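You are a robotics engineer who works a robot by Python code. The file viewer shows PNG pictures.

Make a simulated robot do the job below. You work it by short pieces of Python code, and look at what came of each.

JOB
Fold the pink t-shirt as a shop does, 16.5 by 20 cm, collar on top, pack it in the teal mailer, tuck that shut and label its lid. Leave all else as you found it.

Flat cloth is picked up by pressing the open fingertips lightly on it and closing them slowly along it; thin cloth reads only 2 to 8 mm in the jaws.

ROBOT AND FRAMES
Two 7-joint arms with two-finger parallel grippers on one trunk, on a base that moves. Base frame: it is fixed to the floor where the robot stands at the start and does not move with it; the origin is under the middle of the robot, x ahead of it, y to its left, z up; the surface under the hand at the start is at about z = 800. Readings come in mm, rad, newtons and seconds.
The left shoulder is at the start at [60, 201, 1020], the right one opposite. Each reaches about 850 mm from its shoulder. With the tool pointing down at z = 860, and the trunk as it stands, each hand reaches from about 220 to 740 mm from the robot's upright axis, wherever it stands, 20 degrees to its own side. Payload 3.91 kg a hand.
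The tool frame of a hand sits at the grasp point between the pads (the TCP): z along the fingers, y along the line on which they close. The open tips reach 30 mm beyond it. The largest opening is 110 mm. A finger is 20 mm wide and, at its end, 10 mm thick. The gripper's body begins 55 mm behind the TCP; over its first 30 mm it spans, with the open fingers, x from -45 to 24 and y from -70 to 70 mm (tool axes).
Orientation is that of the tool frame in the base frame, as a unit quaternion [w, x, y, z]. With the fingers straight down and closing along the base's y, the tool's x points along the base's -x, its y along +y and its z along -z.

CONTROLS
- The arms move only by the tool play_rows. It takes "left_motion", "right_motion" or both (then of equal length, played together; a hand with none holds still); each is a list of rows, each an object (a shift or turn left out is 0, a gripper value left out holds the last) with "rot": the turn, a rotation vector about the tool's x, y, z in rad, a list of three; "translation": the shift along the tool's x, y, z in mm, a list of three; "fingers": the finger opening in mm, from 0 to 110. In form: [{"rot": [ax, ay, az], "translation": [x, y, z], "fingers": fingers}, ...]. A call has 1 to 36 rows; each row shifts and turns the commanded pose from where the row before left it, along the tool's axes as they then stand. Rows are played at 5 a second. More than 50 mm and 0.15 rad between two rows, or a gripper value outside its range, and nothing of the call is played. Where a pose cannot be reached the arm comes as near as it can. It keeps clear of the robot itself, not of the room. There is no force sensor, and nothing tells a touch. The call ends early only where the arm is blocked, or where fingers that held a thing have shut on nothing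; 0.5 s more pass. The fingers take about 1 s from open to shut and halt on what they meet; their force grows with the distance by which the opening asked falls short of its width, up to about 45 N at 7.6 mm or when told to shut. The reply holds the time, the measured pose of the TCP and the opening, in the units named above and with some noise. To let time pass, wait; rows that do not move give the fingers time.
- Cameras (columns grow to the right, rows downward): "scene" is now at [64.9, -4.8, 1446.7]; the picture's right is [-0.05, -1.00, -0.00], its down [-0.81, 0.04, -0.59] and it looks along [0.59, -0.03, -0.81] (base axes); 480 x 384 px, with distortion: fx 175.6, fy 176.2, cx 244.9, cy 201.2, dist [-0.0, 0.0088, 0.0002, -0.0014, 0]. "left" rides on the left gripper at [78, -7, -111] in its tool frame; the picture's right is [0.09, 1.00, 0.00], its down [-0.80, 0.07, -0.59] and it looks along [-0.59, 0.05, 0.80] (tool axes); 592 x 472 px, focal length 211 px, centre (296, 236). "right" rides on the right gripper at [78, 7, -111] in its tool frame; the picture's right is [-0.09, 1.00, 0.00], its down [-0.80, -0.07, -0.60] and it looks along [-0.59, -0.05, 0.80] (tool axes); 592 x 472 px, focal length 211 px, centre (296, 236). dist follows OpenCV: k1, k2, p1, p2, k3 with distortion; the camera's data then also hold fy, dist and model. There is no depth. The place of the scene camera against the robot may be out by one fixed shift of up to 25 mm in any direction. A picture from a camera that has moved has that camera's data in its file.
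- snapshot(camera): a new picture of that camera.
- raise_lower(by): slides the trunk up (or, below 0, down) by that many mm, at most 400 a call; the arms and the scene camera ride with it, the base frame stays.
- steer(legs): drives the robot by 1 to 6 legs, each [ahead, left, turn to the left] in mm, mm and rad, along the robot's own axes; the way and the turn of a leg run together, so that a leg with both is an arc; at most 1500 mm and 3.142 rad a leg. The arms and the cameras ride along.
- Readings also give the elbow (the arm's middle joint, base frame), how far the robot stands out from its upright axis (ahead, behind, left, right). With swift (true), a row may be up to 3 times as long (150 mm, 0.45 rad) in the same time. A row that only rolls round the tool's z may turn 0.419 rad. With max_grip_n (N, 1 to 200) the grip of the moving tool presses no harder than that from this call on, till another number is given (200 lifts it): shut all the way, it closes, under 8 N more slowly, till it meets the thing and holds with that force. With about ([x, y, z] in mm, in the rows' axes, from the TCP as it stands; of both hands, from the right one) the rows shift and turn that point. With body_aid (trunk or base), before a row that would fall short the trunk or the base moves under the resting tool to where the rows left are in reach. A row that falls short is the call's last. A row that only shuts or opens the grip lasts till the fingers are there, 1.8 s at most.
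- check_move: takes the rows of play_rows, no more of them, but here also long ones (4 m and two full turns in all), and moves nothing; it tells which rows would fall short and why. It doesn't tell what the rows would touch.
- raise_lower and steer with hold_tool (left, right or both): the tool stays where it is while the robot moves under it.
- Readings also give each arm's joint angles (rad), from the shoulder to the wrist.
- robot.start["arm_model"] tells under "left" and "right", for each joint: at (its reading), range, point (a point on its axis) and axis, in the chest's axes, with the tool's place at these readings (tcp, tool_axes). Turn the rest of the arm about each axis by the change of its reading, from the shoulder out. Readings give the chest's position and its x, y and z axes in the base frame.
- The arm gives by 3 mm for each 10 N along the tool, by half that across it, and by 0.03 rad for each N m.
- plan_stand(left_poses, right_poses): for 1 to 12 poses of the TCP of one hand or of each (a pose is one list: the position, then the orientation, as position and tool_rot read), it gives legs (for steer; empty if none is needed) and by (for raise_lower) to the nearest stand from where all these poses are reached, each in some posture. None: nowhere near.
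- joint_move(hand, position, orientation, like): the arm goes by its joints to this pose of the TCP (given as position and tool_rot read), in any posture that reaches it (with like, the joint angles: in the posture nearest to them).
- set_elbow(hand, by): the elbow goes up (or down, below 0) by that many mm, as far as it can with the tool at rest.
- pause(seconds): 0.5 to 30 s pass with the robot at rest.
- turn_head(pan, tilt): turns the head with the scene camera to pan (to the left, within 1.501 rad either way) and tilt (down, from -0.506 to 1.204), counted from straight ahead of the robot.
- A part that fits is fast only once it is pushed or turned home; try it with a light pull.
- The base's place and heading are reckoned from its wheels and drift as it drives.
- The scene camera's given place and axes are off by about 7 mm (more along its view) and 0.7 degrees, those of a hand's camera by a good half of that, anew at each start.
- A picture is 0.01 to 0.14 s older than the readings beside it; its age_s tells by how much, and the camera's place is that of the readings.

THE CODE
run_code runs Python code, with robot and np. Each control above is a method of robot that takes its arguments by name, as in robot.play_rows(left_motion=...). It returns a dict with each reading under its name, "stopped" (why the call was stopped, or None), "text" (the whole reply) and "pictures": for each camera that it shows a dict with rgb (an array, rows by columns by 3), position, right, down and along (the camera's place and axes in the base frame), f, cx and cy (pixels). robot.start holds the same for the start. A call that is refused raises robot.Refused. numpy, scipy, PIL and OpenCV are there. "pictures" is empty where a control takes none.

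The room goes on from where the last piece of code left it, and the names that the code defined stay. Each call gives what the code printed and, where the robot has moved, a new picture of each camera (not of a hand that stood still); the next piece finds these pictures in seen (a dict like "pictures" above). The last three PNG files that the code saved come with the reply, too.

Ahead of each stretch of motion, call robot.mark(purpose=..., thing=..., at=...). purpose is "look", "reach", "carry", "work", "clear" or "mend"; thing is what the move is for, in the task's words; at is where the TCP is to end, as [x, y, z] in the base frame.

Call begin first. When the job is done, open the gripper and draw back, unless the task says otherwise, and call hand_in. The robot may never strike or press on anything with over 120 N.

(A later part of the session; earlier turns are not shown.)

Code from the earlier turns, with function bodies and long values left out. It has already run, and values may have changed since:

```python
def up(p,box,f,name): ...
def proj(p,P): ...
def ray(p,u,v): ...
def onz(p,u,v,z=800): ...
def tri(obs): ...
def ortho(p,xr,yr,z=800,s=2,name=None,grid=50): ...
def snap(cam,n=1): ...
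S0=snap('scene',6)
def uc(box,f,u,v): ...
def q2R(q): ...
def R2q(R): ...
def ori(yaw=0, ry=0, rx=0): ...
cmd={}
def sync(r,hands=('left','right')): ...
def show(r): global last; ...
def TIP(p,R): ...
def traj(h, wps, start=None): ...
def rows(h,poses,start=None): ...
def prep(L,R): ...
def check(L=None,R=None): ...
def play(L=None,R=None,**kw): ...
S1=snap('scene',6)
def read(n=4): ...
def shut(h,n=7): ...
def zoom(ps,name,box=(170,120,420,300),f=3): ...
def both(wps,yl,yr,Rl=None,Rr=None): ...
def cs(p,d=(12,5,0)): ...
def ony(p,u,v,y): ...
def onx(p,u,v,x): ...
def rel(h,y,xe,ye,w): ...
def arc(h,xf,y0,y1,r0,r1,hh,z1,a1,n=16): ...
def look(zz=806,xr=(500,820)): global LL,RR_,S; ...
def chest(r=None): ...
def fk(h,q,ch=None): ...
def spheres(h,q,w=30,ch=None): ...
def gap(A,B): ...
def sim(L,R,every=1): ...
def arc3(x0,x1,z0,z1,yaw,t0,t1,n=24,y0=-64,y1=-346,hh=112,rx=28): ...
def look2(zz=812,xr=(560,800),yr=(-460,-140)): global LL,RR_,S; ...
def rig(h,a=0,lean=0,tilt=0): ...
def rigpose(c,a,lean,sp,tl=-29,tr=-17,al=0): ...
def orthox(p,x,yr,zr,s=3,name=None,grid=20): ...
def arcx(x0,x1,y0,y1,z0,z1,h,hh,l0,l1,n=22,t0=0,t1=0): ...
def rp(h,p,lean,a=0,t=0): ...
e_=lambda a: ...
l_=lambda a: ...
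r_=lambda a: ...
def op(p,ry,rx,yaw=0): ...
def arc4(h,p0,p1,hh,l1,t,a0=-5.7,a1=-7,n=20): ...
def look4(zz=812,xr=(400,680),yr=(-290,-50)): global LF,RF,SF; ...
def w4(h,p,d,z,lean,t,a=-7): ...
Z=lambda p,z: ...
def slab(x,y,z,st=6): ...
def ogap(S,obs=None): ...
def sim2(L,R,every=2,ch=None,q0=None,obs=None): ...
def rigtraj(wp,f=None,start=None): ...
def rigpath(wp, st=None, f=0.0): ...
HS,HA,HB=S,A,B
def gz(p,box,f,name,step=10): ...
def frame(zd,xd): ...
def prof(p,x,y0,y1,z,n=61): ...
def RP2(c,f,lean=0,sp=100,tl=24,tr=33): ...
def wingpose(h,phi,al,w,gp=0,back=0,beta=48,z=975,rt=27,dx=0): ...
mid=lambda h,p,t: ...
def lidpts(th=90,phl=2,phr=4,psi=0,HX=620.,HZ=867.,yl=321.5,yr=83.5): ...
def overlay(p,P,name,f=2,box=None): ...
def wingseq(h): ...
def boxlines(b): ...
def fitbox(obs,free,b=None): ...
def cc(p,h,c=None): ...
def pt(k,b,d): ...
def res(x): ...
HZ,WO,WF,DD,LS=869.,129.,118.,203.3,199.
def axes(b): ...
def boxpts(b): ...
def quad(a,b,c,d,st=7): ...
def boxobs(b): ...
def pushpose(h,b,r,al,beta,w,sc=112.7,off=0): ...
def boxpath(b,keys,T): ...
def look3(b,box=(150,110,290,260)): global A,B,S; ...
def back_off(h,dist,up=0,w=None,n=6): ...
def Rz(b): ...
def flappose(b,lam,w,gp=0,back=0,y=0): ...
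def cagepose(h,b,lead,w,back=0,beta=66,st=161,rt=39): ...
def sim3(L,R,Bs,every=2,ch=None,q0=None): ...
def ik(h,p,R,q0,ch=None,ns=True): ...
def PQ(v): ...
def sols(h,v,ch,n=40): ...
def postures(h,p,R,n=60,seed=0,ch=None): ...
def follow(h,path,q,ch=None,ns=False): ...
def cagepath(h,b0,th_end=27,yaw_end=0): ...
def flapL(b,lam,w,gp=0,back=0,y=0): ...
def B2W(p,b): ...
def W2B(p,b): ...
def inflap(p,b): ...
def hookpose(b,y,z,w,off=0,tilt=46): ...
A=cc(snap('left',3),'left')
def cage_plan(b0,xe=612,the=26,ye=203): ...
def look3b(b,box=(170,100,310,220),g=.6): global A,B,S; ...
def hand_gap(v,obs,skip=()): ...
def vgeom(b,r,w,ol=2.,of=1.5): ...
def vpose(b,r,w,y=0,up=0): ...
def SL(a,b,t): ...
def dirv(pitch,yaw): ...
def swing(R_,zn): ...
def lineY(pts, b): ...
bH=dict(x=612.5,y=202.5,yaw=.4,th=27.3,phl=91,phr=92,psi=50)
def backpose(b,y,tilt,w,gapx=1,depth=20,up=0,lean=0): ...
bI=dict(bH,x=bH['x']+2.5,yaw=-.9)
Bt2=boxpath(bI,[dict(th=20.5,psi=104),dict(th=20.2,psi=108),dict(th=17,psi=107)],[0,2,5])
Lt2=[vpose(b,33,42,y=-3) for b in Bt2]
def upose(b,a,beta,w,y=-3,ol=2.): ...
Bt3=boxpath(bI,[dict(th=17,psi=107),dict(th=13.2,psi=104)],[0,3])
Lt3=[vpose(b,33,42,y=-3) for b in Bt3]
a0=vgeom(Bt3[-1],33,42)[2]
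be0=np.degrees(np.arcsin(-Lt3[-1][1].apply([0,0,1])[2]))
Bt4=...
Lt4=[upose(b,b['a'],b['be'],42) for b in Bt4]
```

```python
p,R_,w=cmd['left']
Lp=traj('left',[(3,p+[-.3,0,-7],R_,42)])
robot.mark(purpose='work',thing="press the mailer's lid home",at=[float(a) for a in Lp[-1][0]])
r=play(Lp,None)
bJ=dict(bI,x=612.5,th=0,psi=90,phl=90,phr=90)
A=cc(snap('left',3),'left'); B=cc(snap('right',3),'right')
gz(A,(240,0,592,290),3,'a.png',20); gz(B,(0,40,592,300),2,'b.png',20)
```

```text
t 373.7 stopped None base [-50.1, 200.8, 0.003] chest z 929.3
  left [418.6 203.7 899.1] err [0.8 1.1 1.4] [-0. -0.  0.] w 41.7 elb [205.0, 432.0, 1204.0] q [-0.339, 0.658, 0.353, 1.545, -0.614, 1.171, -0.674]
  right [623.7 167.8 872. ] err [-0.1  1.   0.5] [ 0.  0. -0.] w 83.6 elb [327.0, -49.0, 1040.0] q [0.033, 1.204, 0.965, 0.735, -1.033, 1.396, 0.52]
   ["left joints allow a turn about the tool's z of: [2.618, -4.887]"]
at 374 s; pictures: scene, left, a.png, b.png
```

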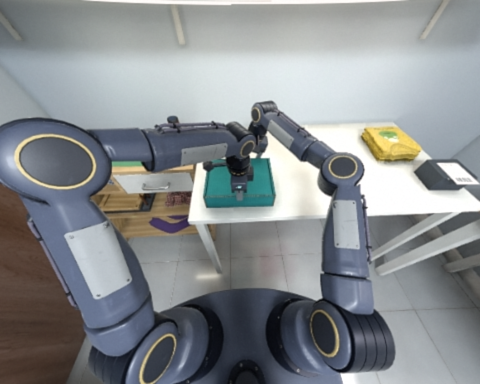

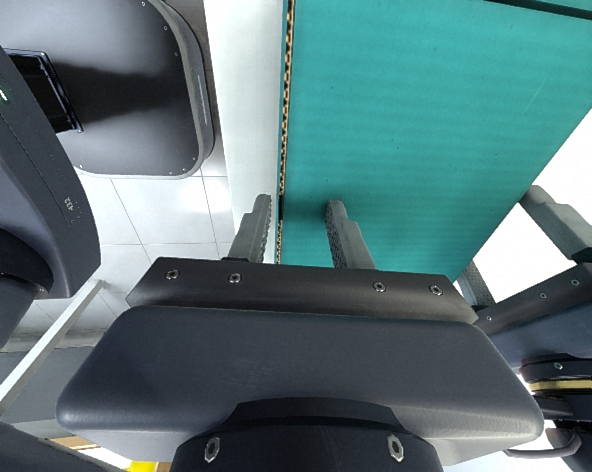

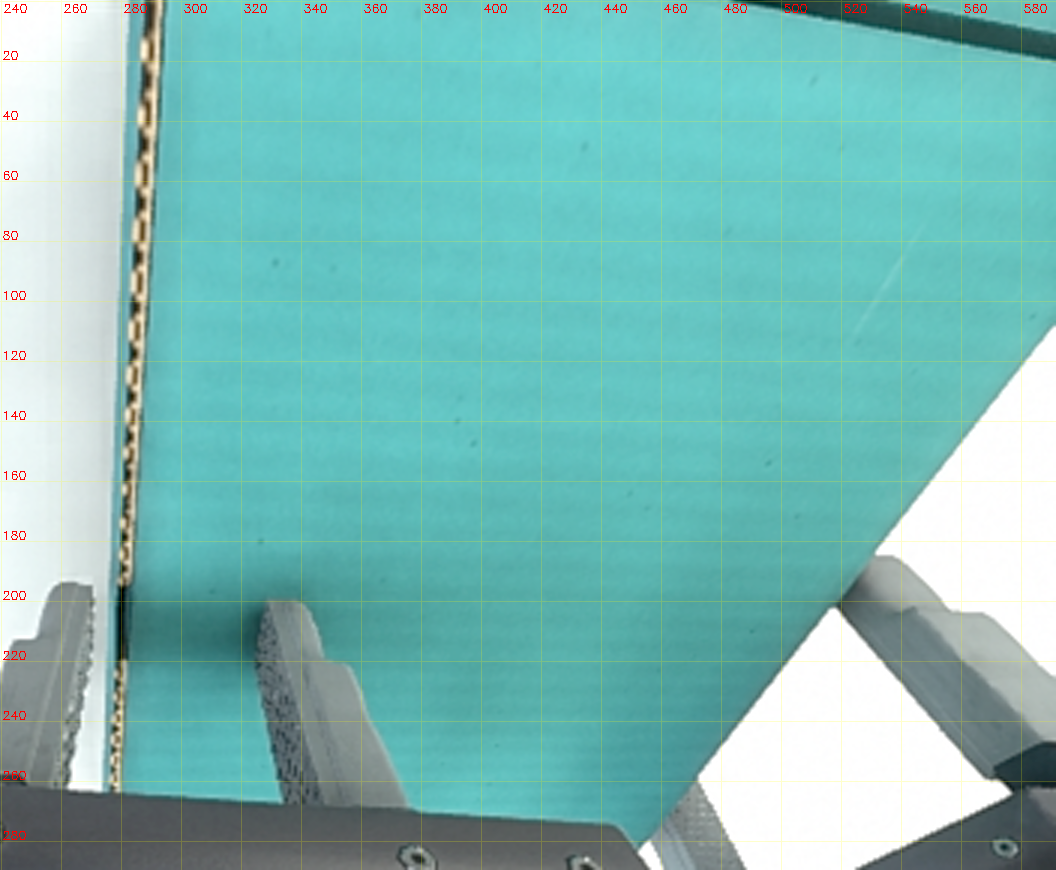

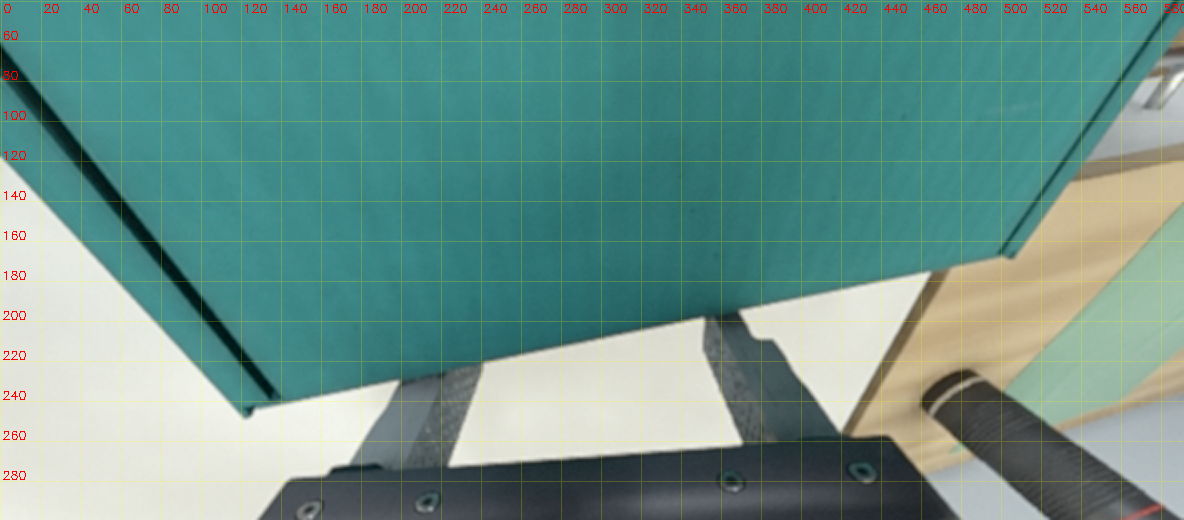

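```python
from PIL import Image
S=cs(snap('scene',8),(12,5,0))
Image.fromarray(HA['rgb'].astype(np.uint8)).resize((1184,944),Image.LANCZOS).save('a.png')
Image.fromarray(HB['rgb'].astype(np.uint8)).resize((1184,944),Image.LANCZOS).save('b.png')
gz(S,(400,145,480,205),12,'c.png',10)
for n_ in('HA','HB','R0','R1','R9','S0','S1','PS'):
    p_=globals().get(n_)
    if isinstance(p_,dict): print(n_,np.round(p_['position']),np.round(p_['along'],2),p_['rgb'].shape,proj(p_,np.array([450,-640,885])).round())
```

```text
HA [ 595. -384. 1165.] [-0.2 -0.  -1. ] (472, 592, 3) [461. 301.]
HB [ 331. -381. 1086.] [ 0.9 -0.  -0.4] (472, 592, 3) [ 14. 115.]
R0 [ 312. -206. 1109.] [ 0.6 -0.1 -0.8] (472, 592, 3) [-17. 242.]
S0 [  65.   -5. 1447.] [ 0.6 -0.  -0.8] (384, 480, 3) [400. 200.]
S1 [ 172. -219. 1447.] [ 0.6 -0.  -0.8] (384, 480, 3) [358. 226.]
PS [ 114.   96. 1446.] [ 0.6 -0.  -0.8] (384, 480, 3) [435. 210.]
at 374 s; pictures: a.png, b.png, c.png
```

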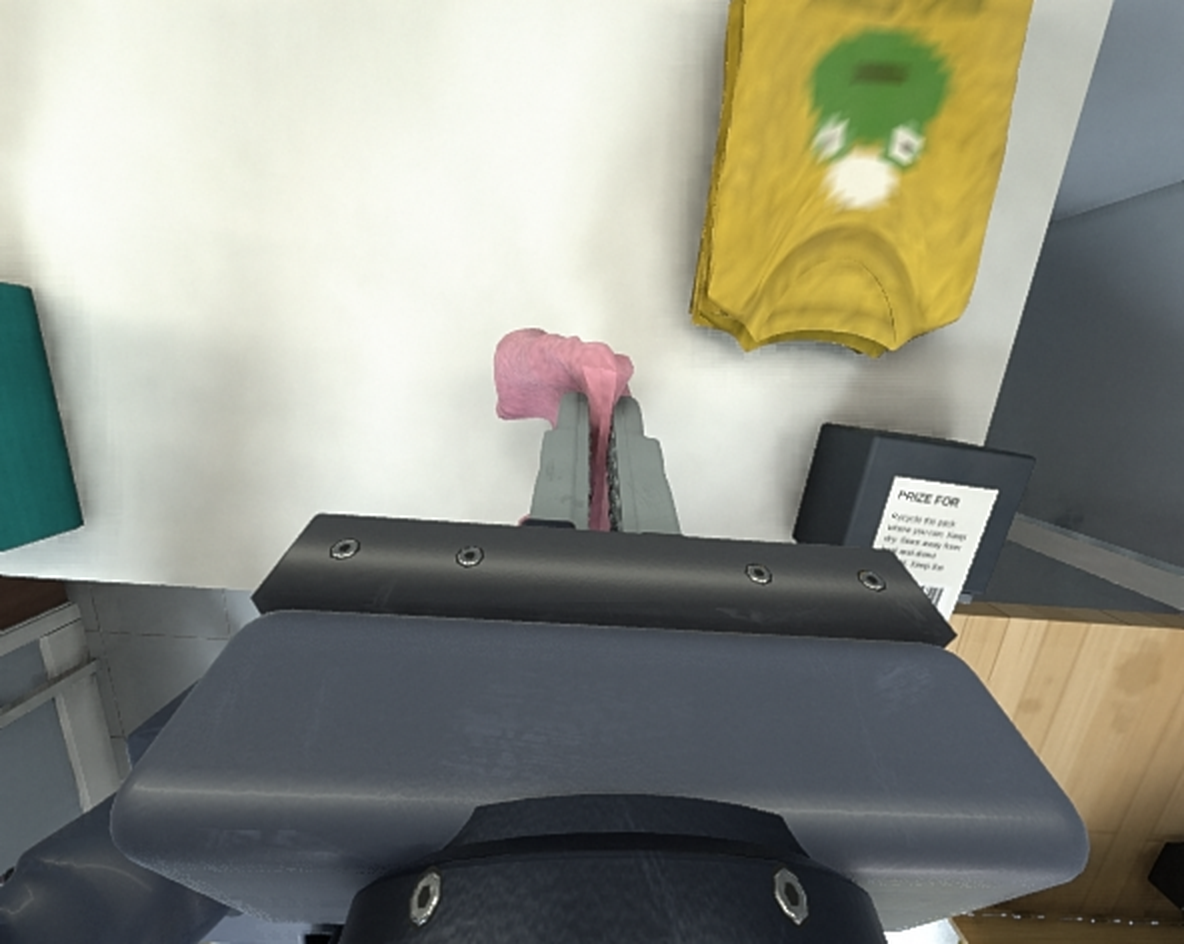

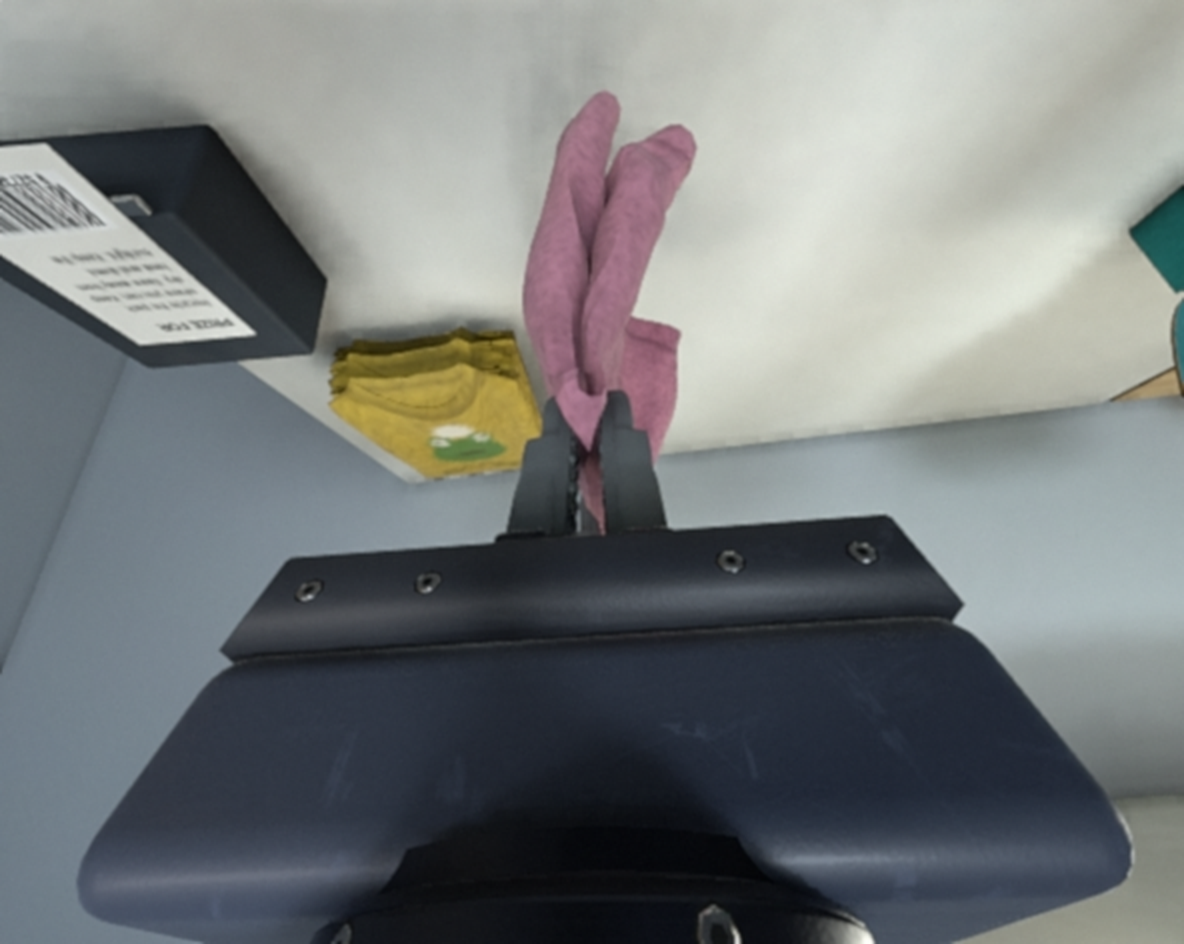

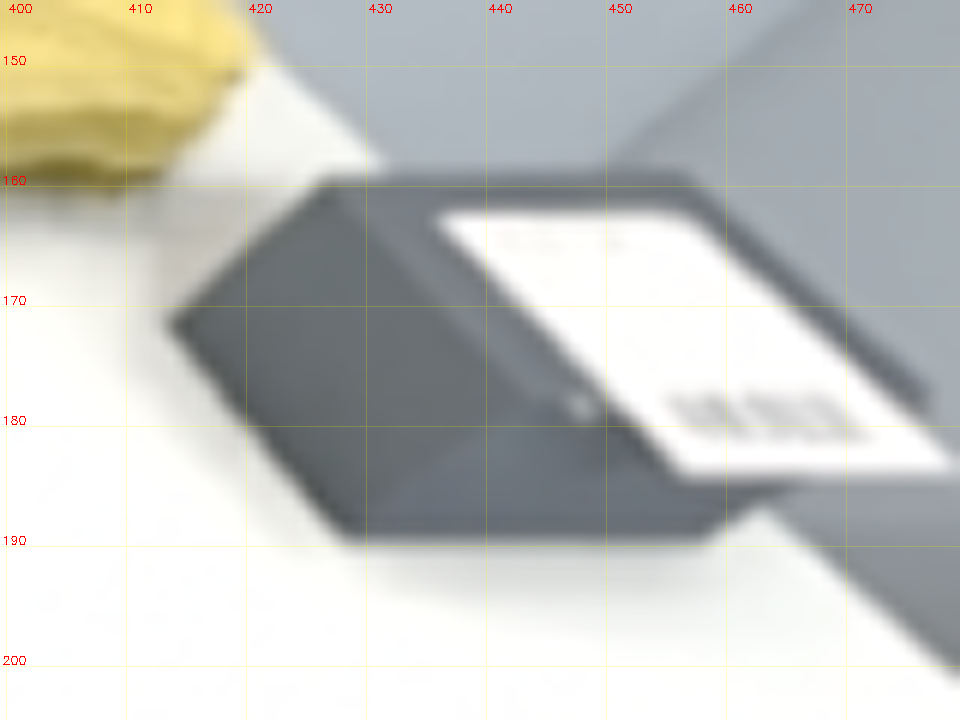

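```python
print(HA.keys(),HB.keys())
print('lab farL',tri([(HA,448,238),(HB,128.5,167)]),tri([(HA,448,238),(HB,128.5,167),(S,435.5,162.5)]))
print('lab farR',tri([(HA,499,245),(HB,69.5,172.5)]),tri([(HA,499,245),(HB,69.5,172.5),(S,456.5,162.3)]))
print('lab nearL',tri([(HB,23,71.5),(S,456,184.3)]))
print('disp top farL',tri([(HA,438,215.5),(HB,156,176)]))
print('disp bot farL',tri([(HA,412.5,211.5),(HB,163.5,139.5)]))
print('disp bot nearL',onz(HB,104,62.5,800),onz(HA,396.5,268,800))
gz(HB,(0,50,180,200),6,'a.png',10)
gz(S1,(330,180,410,260),10,'b.png',10); gz(S0,(370,160,450,230),10,'c.png',10)
```

```text
dict_keys(['position', 'right', 'down', 'along', 'f', 'cx', 'cy', 'age_s', 'rgb']) dict_keys(['position', 'right', 'down', 'along', 'f', 'cx', 'cy', 'age_s', 'rgb'])
lab farL (array([ 540.2, -606.5,  873.4]), [array([0.3, 0.2]), array([ 0.4, -0.1])]) (array([ 542.5, -606.9,  867.2]), [array([-2. , -2.4]), array([ 2.5, -2.6]), array([ 3. , -0.8])])
lab farR (array([ 535.7, -682.8,  874.7]), [array([1.6, 0.6]), array([ 1.5, -0.7])]) (array([ 537.1, -683.2,  869.6]), [array([-1.2, -1.3]), array([ 3.6, -2.9]), array([ 2.9, -0.9])])
lab nearL (array([ 442.3, -633.8,  839. ]), [array([7. , 3.1]), array([1.5, 0.5])])
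disp top farL (array([ 570.1, -590. ,  866.7]), [array([0.9, 0.3]), array([ 0.8, -0.3])])
disp bot farL (array([ 567.9, -590.2,  797.1]), [array([-0.2, -0. ]), array([-0.1,  0.1])])
disp bot nearL [ 458.5 -584.   800. ] [ 462.8 -581.1  800. ]
at 374 s; pictures: a.png, b.png, c.png
```

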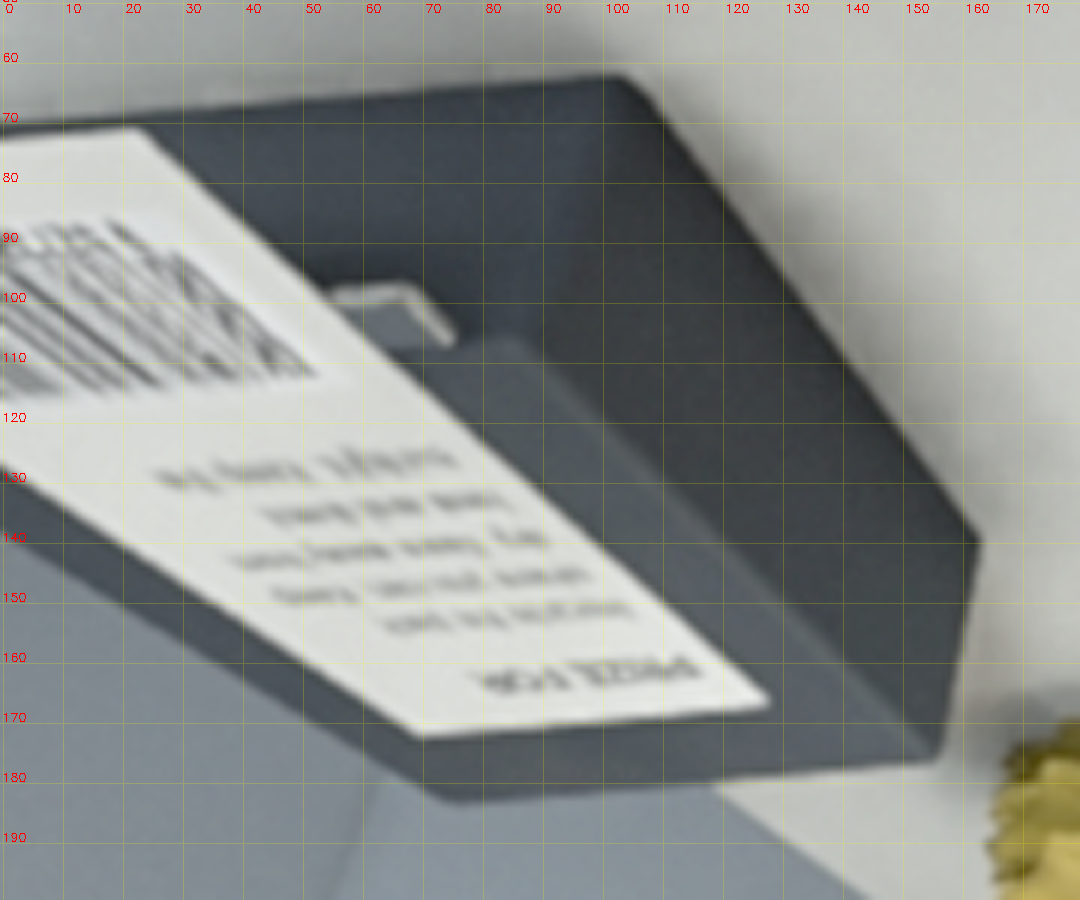

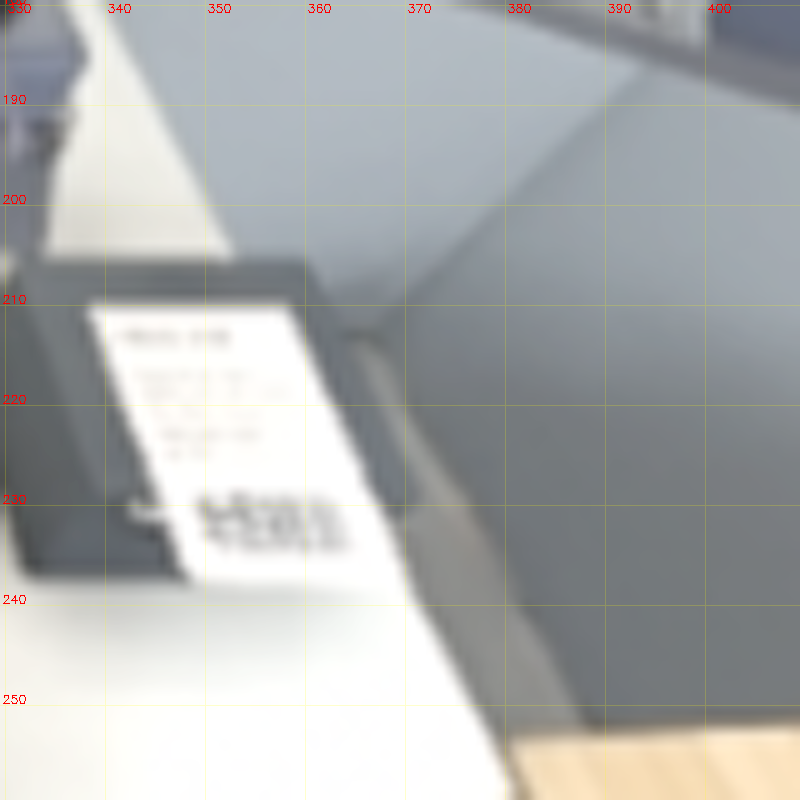

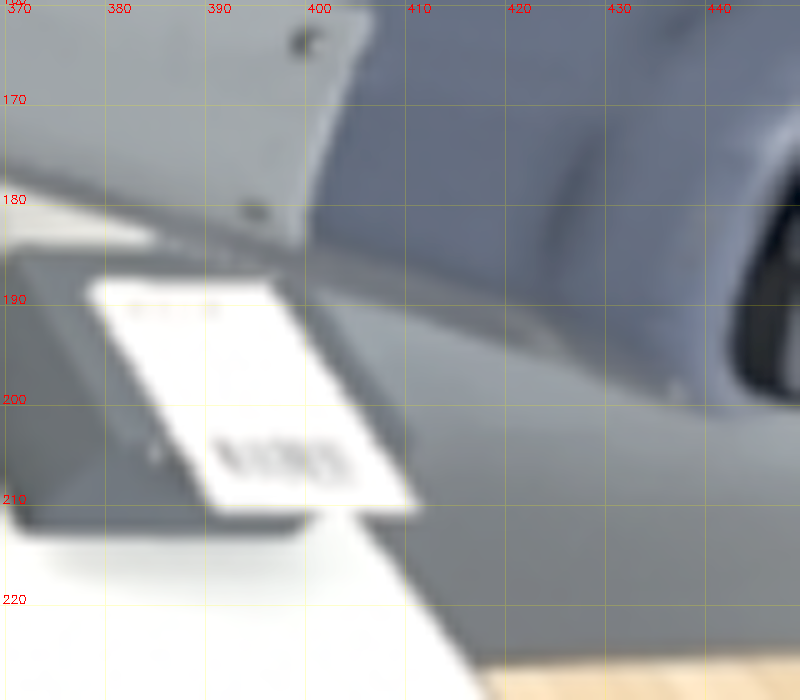

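```python
for z in(870,873):
    print('z',z)
    print(' HB label',[onz(HB,u,v,z).round(1)[:2] for u,v in[(128,167),(69,172.5),(23,70.5),(0,72),(0,127)]])
    print(' HB peel',[onz(HB,u,v,z-1).round(1)[:2] for u,v in[(67,100),(73,107),(57,101)]],'top near',onz(HB,86,106,z-2).round(1))
    print(' S',[onz(S,u,v,z).round(1)[:2] for u,v in[(435.5,162.5),(456.5,162.3),(456,184.3),(480,183.5)]])
    print(' S1',[onz(cs(S1,(12,5,0)),u,v,z).round(1)[:2] for u,v in[(338,210),(358.5,210),(348,237.5),(370.5,238.5)]])
    print(' S0',[onz(cs(S0,(12,5,0)),u,v,z).round(1)[:2] for u,v in[(378,187.7),(396.5,187.5),(391,211),(411.5,210.7)]])
print(robot.start['text'][:3000])
```

```text
z 870
 HB label [array([ 543.7, -611.4]), array([ 541. , -693.2]), array([ 424.9, -603.7]), array([ 423.7, -622.8]), array([ 468.7, -688.6])]
 HB peel [array([ 452.3, -595.9]), array([ 459.2, -597.5]), array([ 452. , -605.7])] top near [ 460.5 -585.5  868. ]
 S [array([ 536. , -587.8]), array([ 532.3, -667.5]), array([ 420.2, -580.3]), array([ 419.5, -662.9])]
 S1 [array([ 541.4, -597.2]), array([ 537.5, -677.4]), array([ 426.3, -590.8]), array([ 418.8, -668.1])]
 S0 [array([ 538. , -595.2]), array([ 535.1, -674.2]), array([ 419.9, -586.8]), array([ 417.6, -666. ])]
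z 873
 HB label [array([ 540.7, -608.2]), array([ 538. , -688.9]), array([ 423.6, -600.6]), array([ 422.4, -619.4]), array([ 466.7, -684.3])]
 HB peel [array([ 450.6, -592.9]), array([ 457.5, -594.5]), array([ 450.3, -602.6])] top near [ 458.7 -582.7  871. ]
 S [array([ 532.9, -582.9]), array([ 529.1, -662.2]), array([ 417.7, -575.4]), array([ 417.1, -657.6])]
 S1 [array([ 539.6, -595.2]), array([ 535.6, -674.9]), array([ 425. , -588.8]), array([ 417.6, -665.7])]
 S0 [array([ 535.6, -592.1]), array([ 532.7, -670.6]), array([ 418.2, -583.8]), array([ 415.8, -662.5])]
time_s: 0.0
left_position: [418.4, 154.3, 943.1]
left_tool_rot: [0.001, 0.002, 1.0, 0.001]
left_width: 110.0
left_joint angles: [-0.274, 0.403, -0.038, 1.888, -0.4, 0.969, 0.482]
left_elbow: [188.0, 274.0, 1325.0]
right_position: [390.6, -212.4, 997.0]
right_tool_rot: [-0.002, -0.001, 1.0, 0.001]
right_width: 110.0
right_joint angles: [-0.084, 0.19, 0.082, 1.908, -0.398, 1.138, 0.349]
right_elbow: [124.0, -310.0, 1334.0]
trunk travel left (down, up): [-464.0, 126.0]
robot x, y, heading: [3.1, -3.4, 0.002]
stands out: [470.0, 290.0, 340.0, 380.0]
chest position: [1.6, -0.2, 1020.1]
chest axes: [[1.0, 0.0, -0.0016], [0.0, 1.0, 0.0002], [0.0016, -0.0002, 1.0]]
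head pan, tilt: [-0.049, 0.941]
at 374 s; pictures: none, as the robot has not moved
```

```python
Image.fromarray(S1['rgb'].astype(np.uint8)).resize((1200,960),Image.LANCZOS).save('a.png')
Image.fromarray(S0['rgb'].astype(np.uint8)).resize((1200,960),Image.LANCZOS).save('b.png')
for z in(720,750,780,800): print(z,[onz(HA,u,v,z).round() for u,v in[(482,301),(592,314),(578,435),(480,462)]],onz(cs(S1,(12,5,0)),381,254,z).round(),onz(cs(S1,(12,5,0)),410,252.5,z).round())
print([onz(HA,u,v,800).round() for u,v in[(493,222),(556,0),(0,289),(130,296)]])
print([onz(cs(S1,(12,5,0)),u,v,800).round() for u,v in[(381,260),(352,205)]])
```

```text
720 [array([ 368., -840.,  720.]), array([  356., -1111.,   720.]), array([  -18., -1227.,   720.]), array([-142., -982.,  720.])] [ 410. -797.  720.] [ 411. -921.  720.]
750 [array([ 384., -809.,  750.]), array([  372., -1062.,   750.]), array([   23., -1170.,   750.]), array([ -93., -942.,  750.])] [ 401. -773.  750.] [ 402. -892.  750.]
780 [array([ 399., -778.,  780.]), array([  388., -1013.,   780.]), array([   64., -1113.,   780.]), array([ -43., -902.,  780.])] [ 391. -749.  780.] [ 392. -862.  780.]
800 [array([ 409., -758.,  800.]), array([ 399., -980.,  800.]), array([   92., -1075.,   800.]), array([ -10., -875.,  800.])] [ 385. -733.  800.] [ 386. -843.  800.]
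[array([ 561., -733.,  800.]), array([ 877., -728.,  800.]), array([361., 156., 800.]), array([366., -86., 800.])]
[array([ 364., -722.,  800.]), array([ 608., -716.,  800.])]
at 374 s; pictures: a.png, b.png
```

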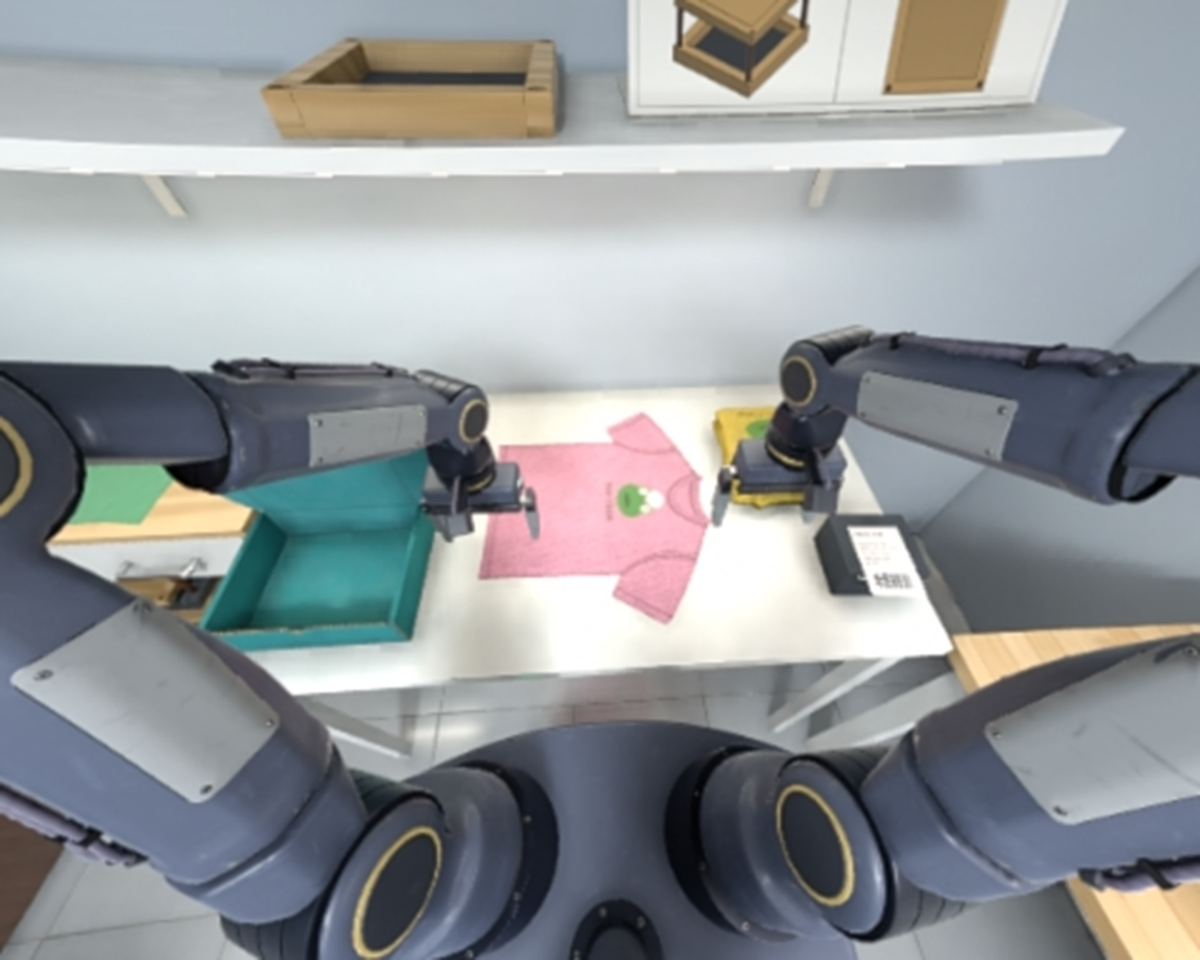

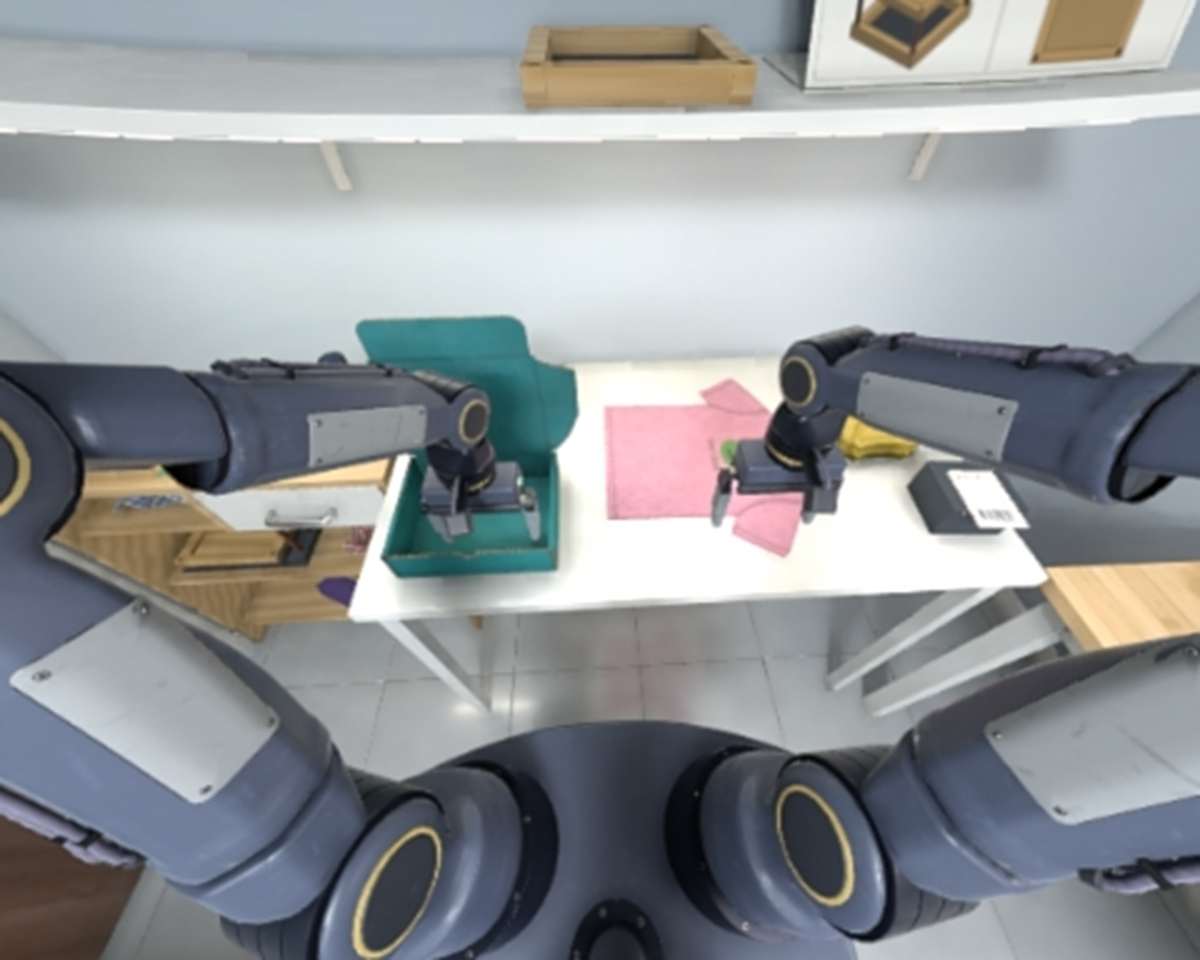

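```python
def labpose(tip,yaw,pitch,w,side=1):
    z=dirv(pitch,yaw); R_=frame(z,side*np.array([-np.sin(np.radians(yaw)),np.cos(np.radians(yaw)),0])); return [TIP(tip,R_),R_,w]
c0,C0=chest()
for dx,dy in((0,-220),(-30,-240)):
  ch=(c0+[dx,dy,0],C0)
  for side in(1,-1):
    pre=labpose((385,-641,876),-3.5,4,30,side); pk=labpose((436,-644,871),-3.5,4,30,side); up=labpose((410,-642,915),-3.5,4,0,side)
    md=labpose((500,-220,930),0,6,0,side); pl0=labpose((468,190,915),0,8,0,side); pl=labpose((466,203,886),0,8,0,side); out=labpose((420,203,895),0,8,0,side)
    path=traj('right',[(3,*pk),(3,*up),(12,*md),(12,*pl0),(3,*pl),(3,*out)],pre)
    print('base',dx,dy,'side',side)
    for q in sorted(postures('right',pre[0],pre[1],50,ch=ch),key=lambda q:fk('right',q,ch)[0][3][1]):
        el=fk('right',q,ch)[0][3]
        if el[2]<900: continue
        Q,em,mg=follow('right',path,q,ch,ns=True)
        print(' ',q.round(2),el.round(),'mid',Q[17].round(1),'end',Q[-4].round(2),fk('right',Q[-4],ch)[0][3].round(),'e',round(em,3),'mg',mg.min().round(2),mg.argmin()+1)
```

```text
d [-0.6  1.4  0.8  1.5  0.7 -1.7 -2.7] [ 294.  -74. 1048.] e 0.0 mg 0.2 6
  [1.6 0.6 0.5 1.7 1.6 1.  2.1] [   2. -490. 1130.] mid [-0.2  0.4 -0.2  2.4  2.9  1.1  1.3] end [-1.8  1.8 -1.3  1.5  2.9 -0.3  3. ] [-60. 110. 965.] e 1.411 mg 0.0 5
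  [ 1.4  0.5  0.2  1.7 -1.4 -1.1 -1. ] [  41. -478. 1144.] mid [ 0.3  0.4  0.4  2.3  0.1 -1.1 -2.1] end [-0.6  1.4  0.8  1.5  0.7 -1.7 -2.7] [ 294.  -74. 1048.] e 0.0 mg 0.2 6
  [1.3 0.5 0.1 1.7 1.8 1.2 2.1] [  60. -472. 1148.] mid [-0.3  0.4 -0.3  2.4  2.9  1.1  1.3] end [-1.8  1.8 -1.3  1.5  2.9 -0.3  3. ] [-60. 110. 965.] e 0.838 mg 0.0 5
  [ 1.1  0.5 -0.2  1.7 -1.3 -1.3 -1. ] [  96. -460. 1150.] mid [ 0.2  0.4  0.2  2.3  0.1 -1.1 -2. ] end [-0.6  1.4  0.8  1.5  0.7 -1.7 -2.7] [ 294.  -74. 1048.] e 0.0 mg 0.2 6
  [ 0.8  0.6 -0.7  1.7  2.   1.5  2.2] [ 152. -440. 1143.] mid [-0.5  0.5 -0.5  2.4  2.9  1.1  1.4] end [-1.8  1.8 -1.3  1.5  2.9 -0.3  3. ] [-60. 110. 965.] e 0.536 mg 0.0 5
  [ 0.7  0.6 -0.8  1.7 -1.1 -1.5 -0.9] [ 167. -435. 1138.] mid [-0.1  0.4 -0.1  2.3  0.1 -1.1 -1.9] end [-0.6  1.4  0.8  1.5  0.7 -1.7 -2.7] [ 294.  -74. 1049.] e 0.0 mg 0.2 6
  [ 0.6  0.7 -1.   1.7 -1.  -1.6 -0.8] [ 201. -422. 1122.] mid [-0.2  0.4 -0.2  2.3  0.1 -1.1 -1.9] end [-0.6  1.4  0.8  1.5  0.7 -1.7 -2.7] [ 294.  -74. 1049.] e 0.0 mg 0.2 6
  [ 0.4  1.2 -1.6  1.7 -0.4 -2.  -0.4] [ 306. -374.  990.] mid [-0.4  0.4 -0.4  2.3  0.  -1.1 -1.8] end [-0.6  1.4  0.8  1.5  0.7 -1.7 -2.7] [ 293.  -74. 1050.] e 0.0 mg 0.1 6
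base -30 -240 side 1
  [ 2.   1.2  1.5  1.7  0.6  0.2 -0.6] [-145. -551.  954.] mid [ 0.9  1.3  1.5  2.2  0.2 -1.3 -0.2] end [-0.5  1.6  1.   1.4  0.4 -1.7  0.2] [285. -98. 982.] e 0.0 mg 0.17 6
  [-1.1 -1.1 -1.6  1.7  0.8  0.2 -0.7] [-143. -550.  963.] mid [-2.2 -1.2 -1.7  2.2  0.2 -1.3 -0. ] end [-2.2 -1.5 -2.   2.2  0.1 -2.  -0. ] [ 194. -495.  873.] e 1.848 mg 0.0 1
  [ 2.   1.3  1.6  1.7  0.1  0.2 -0.2] [-149. -550.  925.] mid [ 0.9  1.2  1.4  2.2  0.2 -1.3  0. ] end [-0.5  1.6  1.   1.4  0.4 -1.7  0.2] [285. -98. 983.] e 0.0 mg 0.17 6
  [-1.1 -1.3 -1.5  1.7 -0.1  0.2  0. ] [-150. -549.  913.] mid [-2.2 -1.1 -1.8  2.2  0.2 -1.2  0.1] end [-2.2 -1.5 -2.   2.2  0.1 -2.  -0. ] [ 194. -495.  873.] e 1.848 mg 0.0 1
  [ 2.   1.3  1.6  1.7 -0.1  0.2  0. ] [-151. -549.  912.] mid [ 0.9  1.   1.3  2.2  0.2 -1.2  0.2] end [-0.5  1.6  1.   1.4  0.4 -1.7  0.2] [285. -98. 983.] e 0.0 mg 0.17 6
  [-1.2 -0.8 -2.   1.7  1.4  0.5 -1.1] [-100. -541. 1056.] mid [-2.3 -1.  -1.9  2.3  2.9  1.3 -2.9] end [-2.2 -1.5 -2.   2.2  2.9  2.  -3. ] [ 194. -495.  873.] e 1.82 mg 0.0 1
  [-1.3 -0.8 -2.1  1.7 -1.6 -0.7  2. ] [ -78. -533. 1083.] mid [-2.3 -1.  -1.9  2.2  0.2 -1.2  0.2] end [-2.2 -1.5 -2.   2.2  0.1 -2.  -0. ] [ 194. -495.  873.] e 1.848 mg 0.0 1
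  [-1.4 -0.7 -2.2  1.7  1.6  0.7 -1.1] [ -66. -530. 1094.] mid [-2.3 -1.  -1.9  2.3  2.9  1.3 -2.9] end [-2.2 -1.5 -2.   2.2  2.9  2.  -3. ] [ 194. -495.  873.] e 1.82 mg 0.0 1
  [ 1.6  0.6  0.6  1.7 -1.5 -0.9  2. ] [ -26. -515. 1124.] mid [ 0.4  0.6  0.6  2.2  0.2 -1.1  0.8] end [-0.5  1.6  1.   1.4  0.4 -1.7  0.2] [284. -97. 986.] e 0.0 mg 0.18 6
  [-1.6 -0.6 -2.6  1.7 -1.4 -0.9  2. ] [ -17. -511. 1129.] mid [-2.3 -1.  -1.9  2.2  0.2 -1.2  0.2] end [-2.2 -1.5 -2.   2.2  0.1 -2.  -0. ] [ 194. -495.  873.] e 1.848 mg 0.0 1
  [ 1.2  0.5  0.1  1.7 -1.3 -1.1  2.1] [  41. -488. 1149.] mid [ 0.3  0.5  0.4  2.2  0.2 -1.1  0.9] end [-0.5  1.6  1.   1.4  0.4 -1.7  0.2] [284. -97. 987.] e 0.0 mg 0.18 6
  [ 1.2  0.5  0.1  1.7  1.9  1.1 -1.1] [  44. -487. 1150.] mid [-0.6  0.5 -0.6  2.3  2.9  1.1 -1.7] end [-1.5  1.5 -0.9  1.4  1.9 -0.6  0.7] [  -5.   69. 1069.] e 0.535 mg 0.0 5
  [ 0.9  0.5 -0.3  1.7 -1.2 -1.3  2.1] [  89. -468. 1153.] mid [ 0.1  0.5  0.2  2.2  0.2 -1.1  1. ] end [-0.5  1.6  1.   1.4  0.4 -1.7  0.2] [284. -97. 987.] e 0.0 mg 0.18 6
  [ 0.7  0.6 -0.6  1.7  2.1  1.4 -1. ] [ 132. -448. 1148.] mid [-0.8  0.7 -0.9  2.3  2.9  1.  -1.4] end [-1.5  1.5 -0.9  1.4  1.9 -0.6  0.7] [  -5.   69. 1070.] e 0.359 mg 0.0 5
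  [ 0.5  0.7 -0.9  1.7  2.2  1.6 -0.9] [ 173. -429. 1133.] mid [-0.9  0.8 -1.   2.3  2.9  1.  -1.3] end [-1.5  1.5 -0.9  1.4  1.9 -0.6  0.7] [  -5.   69. 1070.] e 0.325 mg 0.0 5
  [ 0.4  0.8 -1.1  1.7 -0.8 -1.7  2.4] [ 216. -408. 1105.] mid [-0.2  0.5 -0.1  2.2  0.1 -1.   1.2] end [-0.5  1.6  1.   1.4  0.4 -1.7  0.2] [283. -97. 990.] e 0.0 mg 0.18 6
base -30 -240 side -1
  [2.  1.2 1.5 1.7 0.7 0.2 2.5] [-145. -551.  956.] mid [ 0.9  1.7  1.7  2.2  0.1 -1.3  2.6] end [-0.3  1.9  1.4  1.4 -0.1 -1.8  3. ] [ 285. -100.  869.] e 0.001 mg 0.0 7
  [-1.1 -1.2 -1.6  1.7  0.5  0.2  2.6] [-147. -550.  945.] mid [-2.2 -1.3 -1.6  2.2  0.2 -1.3  3. ] end [-2.2 -1.5 -1.9  2.2 -0.  -2.   3. ] [ 194. -495.  873.] e 1.846 mg 0.0 1
  [-1.1 -1.2 -1.6  1.7 -2.6 -0.2 -0.5] [-147. -550.  945.] mid [-2.2 -1.2 -1.7  2.2 -2.9  1.3 -0. ] end [-2.2 -1.5 -2.1  2.3 -2.9  2.   0.5] [ 194. -495.  873.] e 2.005 mg 0.0 1
  [ 2.   1.2  1.6  1.7 -2.9 -0.2 -0.3] [-149. -550.  932.] mid [ 0.9  1.3  1.5  2.2 -2.9  1.3 -0.1] end [-0.6  1.4  0.8  1.4 -2.5  1.6  0.4] [ 264.  -85. 1035.] e 0.095 mg 0.0 5
  [-1.1 -1.2 -1.6  1.7 -2.9 -0.2 -0.3] [-149. -550.  932.] mid [-2.2 -1.2 -1.7  2.2 -2.9  1.3 -0. ] end [-2.2 -1.5 -2.1  2.3 -2.9  2.   0.5] [ 194. -495.  873.] e 2.005 mg 0.0 1
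  [2.  1.3 1.6 1.7 0.1 0.2 3. ] [-150. -549.  922.] mid [ 0.9  1.7  1.7  2.2  0.1 -1.3  2.6] end [-0.3  1.9  1.4  1.4 -0.1 -1.8  3. ] [ 285. -100.  869.] e 0.001 mg 0.0 7
  [-1.2 -1.  -1.8  1.7 -2.  -0.4 -1. ] [-129. -548. 1006.] mid [-2.3 -1.  -1.9  2.2  0.2 -1.2 -2.9] end [-2.2 -1.5 -2.   2.2  0.1 -2.  -3. ] [ 194. -495.  873.] e 1.858 mg 0.0 1
  [ 2.   1.3  1.7  1.7 -0.2  0.2 -3. ] [-151. -548.  905.] mid [ 0.5  0.6  0.7  2.2  0.2 -1.1 -2.4] end [-0.6  1.4  0.8  1.4  0.6 -1.6 -2.8] [ 267.  -86. 1030.] e 0.0 mg 0.08 7
  [1.9 0.9 1.2 1.7 1.4 0.5 2. ] [-108. -543. 1045.] mid [-0.4  0.5 -0.3  2.3  2.9  1.1  1.3] end [-1.7  1.8 -1.4  1.3  2.9 -0.4  3. ] [-56.  96. 965.] e 0.868 mg 0.0 5
  [-1.2 -0.8 -2.   1.7 -1.7 -0.6 -1.1] [ -95. -539. 1064.] mid [-2.3 -1.  -1.9  2.2  0.2 -1.2 -2.9] end [-2.2 -1.5 -2.   2.2  0.1 -2.  -3. ] [ 194. -495.  873.] e 1.858 mg 0.0 1
  [ 1.8  0.8  1.   1.7 -1.6 -0.7 -1.1] [ -80. -534. 1080.] mid [ 0.4  0.5  0.6  2.2  0.2 -1.1 -2.3] end [-0.6  1.4  0.8  1.4  0.6 -1.6 -2.8] [ 267.  -86. 1030.] e 0.0 mg 0.23 7
  [-1.3 -0.8 -2.1  1.7  1.5  0.7  2. ] [ -78. -533. 1083.] mid [-2.3 -1.  -1.9  2.3  2.9  1.3  0.3] end [-2.2 -1.5 -1.8  2.2  2.9  2.  -0.8] [ 194. -495.  873.] e 1.97 mg 0.0 1
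  [1.8 0.7 1.  1.7 1.5 0.7 2. ] [ -71. -531. 1090.] mid [-0.4  0.5 -0.4  2.3  2.9  1.1  1.3] end [-1.7  1.8 -1.4  1.3  2.9 -0.4  3. ] [-56.  96. 965.] e 0.825 mg 0.0 5
  [ 1.7  0.6  0.7  1.7 -1.5 -0.8 -1.1] [ -34. -518. 1119.] mid [ 0.3  0.5  0.5  2.2  0.2 -1.1 -2.2] end [-0.6  1.4  0.8  1.4  0.6 -1.6 -2.8] [ 267.  -86. 1030.] e 0.0 mg 0.23 7
  [1.6 0.6 0.6 1.7 1.7 0.9 2. ] [ -20. -513. 1127.] mid [-0.4  0.5 -0.4  2.3  2.9  1.1  1.4] end [-1.7  1.8 -1.4  1.3  2.9 -0.4  3. ] [-56.  96. 965.] e 0.717 mg 0.0 5
  [-1.6 -0.6 -2.6  1.7 -1.4 -0.9 -1.1] [ -17. -512. 1128.] mid [-2.3 -1.  -1.9  2.2  0.2 -1.2 -2.9] end [-2.2 -1.5 -2.   2.2  0.1 -2.  -3. ] [ 194. -495.  873.] e 1.858 mg 0.0 1
  [1.2 0.5 0.1 1.7 1.8 1.1 2.1] [  40. -489. 1149.] mid [-0.5  0.5 -0.5  2.3  2.9  1.1  1.4] end [-1.7  1.8 -1.4  1.3  2.9 -0.4  3. ] [-56.  96. 965.] e 0.637 mg 0.0 5
  [ 1.2  0.5  0.1  1.7 -1.3 -1.1 -1.1] [  41. -488. 1149.] mid [ 0.2  0.5  0.3  2.2  0.2 -1.1 -2.1] end [-0.6  1.4  0.8  1.4  0.6 -1.6 -2.8] [ 267.  -86. 1030.] e 0.0 mg 0.23 7
  [ 0.7  0.6 -0.6  1.7  2.1  1.4  2.2] [ 132. -448. 1148.] mid [-0.7  0.6 -0.8  2.3  2.9  1.   1.6] end [-1.7  1.8 -1.4  1.3  2.9 -0.4  3. ] [-56.  96. 965.] e 0.415 mg 0.0 5
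  [ 0.6  0.7 -0.8  1.7 -1.  -1.5 -0.9] [ 156. -437. 1140.] mid [-0.2  0.5 -0.1  2.2  0.1 -1.  -1.9] end [-0.6  1.4  0.8  1.4  0.6 -1.6 -2.8] [ 267.  -86. 1030.] e 0.0 mg 0.23 7
  [ 0.3  1.3 -1.7  1.7 -0.3 -2.  -0.3] [ 295. -360.  967.] mid [-0.4  0.5 -0.4  2.2  0.1 -1.  -1.8] end [-0.6  1.4  0.8  1.4  0.6 -1.6 -2.8] [ 266.  -86. 1031.] e 0.0 mg 0.13 6
at 374 s; pictures: none, as the robot has not moved
```

```python
RDN=frame([0,0,-1],[-1,0,0])
p,R_,w=cmd['left']
Lw_=traj('left',[(3,p+[0,0,22],R_,42),(6,(470,212,975),SL(R_,RDN,.55),42),(5,(548,205,978),RDN,42)])
p,R_,w=cmd['right']; kz=backpose(bH,-40,9,84,10,28,62,15)
Rw_=traj('right',[(4,kz[0],kz[1],84),(10,(490,-60,1010),frame(dirv(62,-5),[-1,0,0]),30)])
for i,v in enumerate(Rw_): v[2]=84 if i<6 else 30
r=check(Lw_,Rw_)
q=sim3(Lw_,Rw_,[bJ],2)
print([hand_gap(v,boxobs(bJ))['finger'][0] for v in Rw_],[hand_gap(v,boxobs(bJ))['finger'][0] for v in Lw_])
ch=(c0+[0,-230,0],C0)
hi=labpose((392,-622,925),-3.5,12,30,1)
qt,e=ik('right',hi[0],hi[1],[1.5,.6,.5,1.7,-1.45,-.95,2.05],ch,ns=False); print(qt.round(2),e,fk('right',qt,ch)[0][3].round())
for t in np.linspace(0,1,11):
    qq=q['right']*(1-t)+qt*t; pts,axs,tc,M=fk('right',qq,ch); Sp=spheres('right',qq,30,ch)
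    print(round(t,1),tc.round(),M[:,2].round(2),'low',round(min(s[0][2]-s[1] for s in Sp)),'elbow',pts[3].round())
```

```text
left 14 rows; max step 18.5 0.146
right 14 rows; max step 40.8 0.045
every row is in reach
0 (35, 'body', 'cam') L (90, 'body', 'lid') (9, 'lid') R (57, 'body', 'lid') (7, 'back') e 0.0 0.0 [ 1.5 -0.7  1.2 -0.6] [ 0.7 -1.   1.4  0.5] top 1132
2 (42, 'body', 'cam') L (105, 'body', 'lid') (22, 'front') R (89, 'body', 'back') (17, 'back') e 0.0 0.0 [ 1.5 -0.7  1.3 -0.6] [ 0.6 -1.   1.5  0.5] top 1164
4 (47, 'body', 'cam') L (125, 'body', 'front') (40, 'front') R (113, 'body', 'lid') (38, 'back') e 0.0 0.0 [ 1.4 -0.7  1.4 -0.3] [ 0.6 -1.   1.5  0.5] top 1187
6 (55, 'body', 'cam') L (146, 'body', 'lid') (63, 'lid') R (137, 'body', 'rwall') (62, 'back') e 0.0 0.0 [ 1.3 -0.8  1.5 -0.1] [ 0.8 -1.   1.5  0.5] top 1207
8 (46, 'body', 'cam') L (158, 'body', 'lid') (75, 'lid') R (161, 'body', 'rwall') (82, 'rwall') e 0.0 0.0 [ 1.1 -0.8  1.6  0.1] [ 1.  -1.   1.4  0.6] top 1135
10 (37, 'body', 'body') L (161, 'body', 'lid') (77, 'lid') R (177, 'body', 'rwall') (102, 'rwall') e 0.0 0.0 [ 1.  -0.8  1.7  0.3] [ 1.2 -1.   1.3  0.6] top 0
12 (98, 'body', 'body') L (163, 'body', 'lid') (79, 'lid') R (188, 'body', 'rwall') (134, 'rwall') e 0.0 0.0 [ 0.7 -0.8  1.8  0.5] [ 1.4 -0.9  1.2  0.5] top 0
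13 (137, 'body', 'body') L (164, 'body', 'lid') (79, 'lid') R (198, 'body', 'rwall') (158, 'rwall') e 0.0 0.0 [ 0.5 -0.9  1.8  0.6] [ 1.5 -0.9  1.1  0.4] top 1231
[3.4, 8.1, 12.5, 22.7, 33.5, 44.1, 59.5, 69.5, 79.7, 90.5, 98.2, 111.2, 130.7, 155.5] [8.0, 14.2, 20.7, 29.0, 39.7, 51.2, 62.1, 70.3, 74.4, 75.8, 76.9, 77.8, 78.6, 79.0]
[ 1.5  0.3  0.5  1.8 -1.6 -0.9  2.3] 1.881870241693628e-07 [  16. -441. 1192.]
0.0 [ 490. -290. 1010.] [ 0.5 -0.  -0.9] low 867 elbow [ 107. -402. 1204.]
0.1 [ 514. -339.  998.] [ 0.6 -0.1 -0.8] low 867 elbow [  99. -409. 1201.]
0.2 [ 529. -390.  988.] [ 0.7 -0.1 -0.7] low 867 elbow [  92. -416. 1199.]
0.3 [ 534. -439.  979.] [ 0.7 -0.2 -0.7] low 867 elbow [  83. -422. 1197.]
0.4 [ 530. -484.  971.] [ 0.8 -0.2 -0.6] low 867 elbow [  74. -427. 1196.]
0.5 [ 518. -524.  964.] [ 0.8 -0.2 -0.5] low 867 elbow [  65. -432. 1194.]
0.6 [ 498. -557.  957.] [ 0.9 -0.2 -0.4] low 867 elbow [  56. -435. 1193.]
0.7 [ 472. -584.  950.] [ 0.9 -0.2 -0.4] low 867 elbow [  46. -438. 1193.]
0.8 [ 440. -603.  943.] [ 0.9 -0.2 -0.3] low 867 elbow [  36. -440. 1192.]
0.9 [ 404. -615.  936.] [ 1.  -0.1 -0.2] low 867 elbow [  26. -441. 1192.]
1.0 [ 363. -620.  931.] [ 1.  -0.1 -0.2] low 867 elbow [  16. -441. 1192.]
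at 374 s; pictures: scene
```

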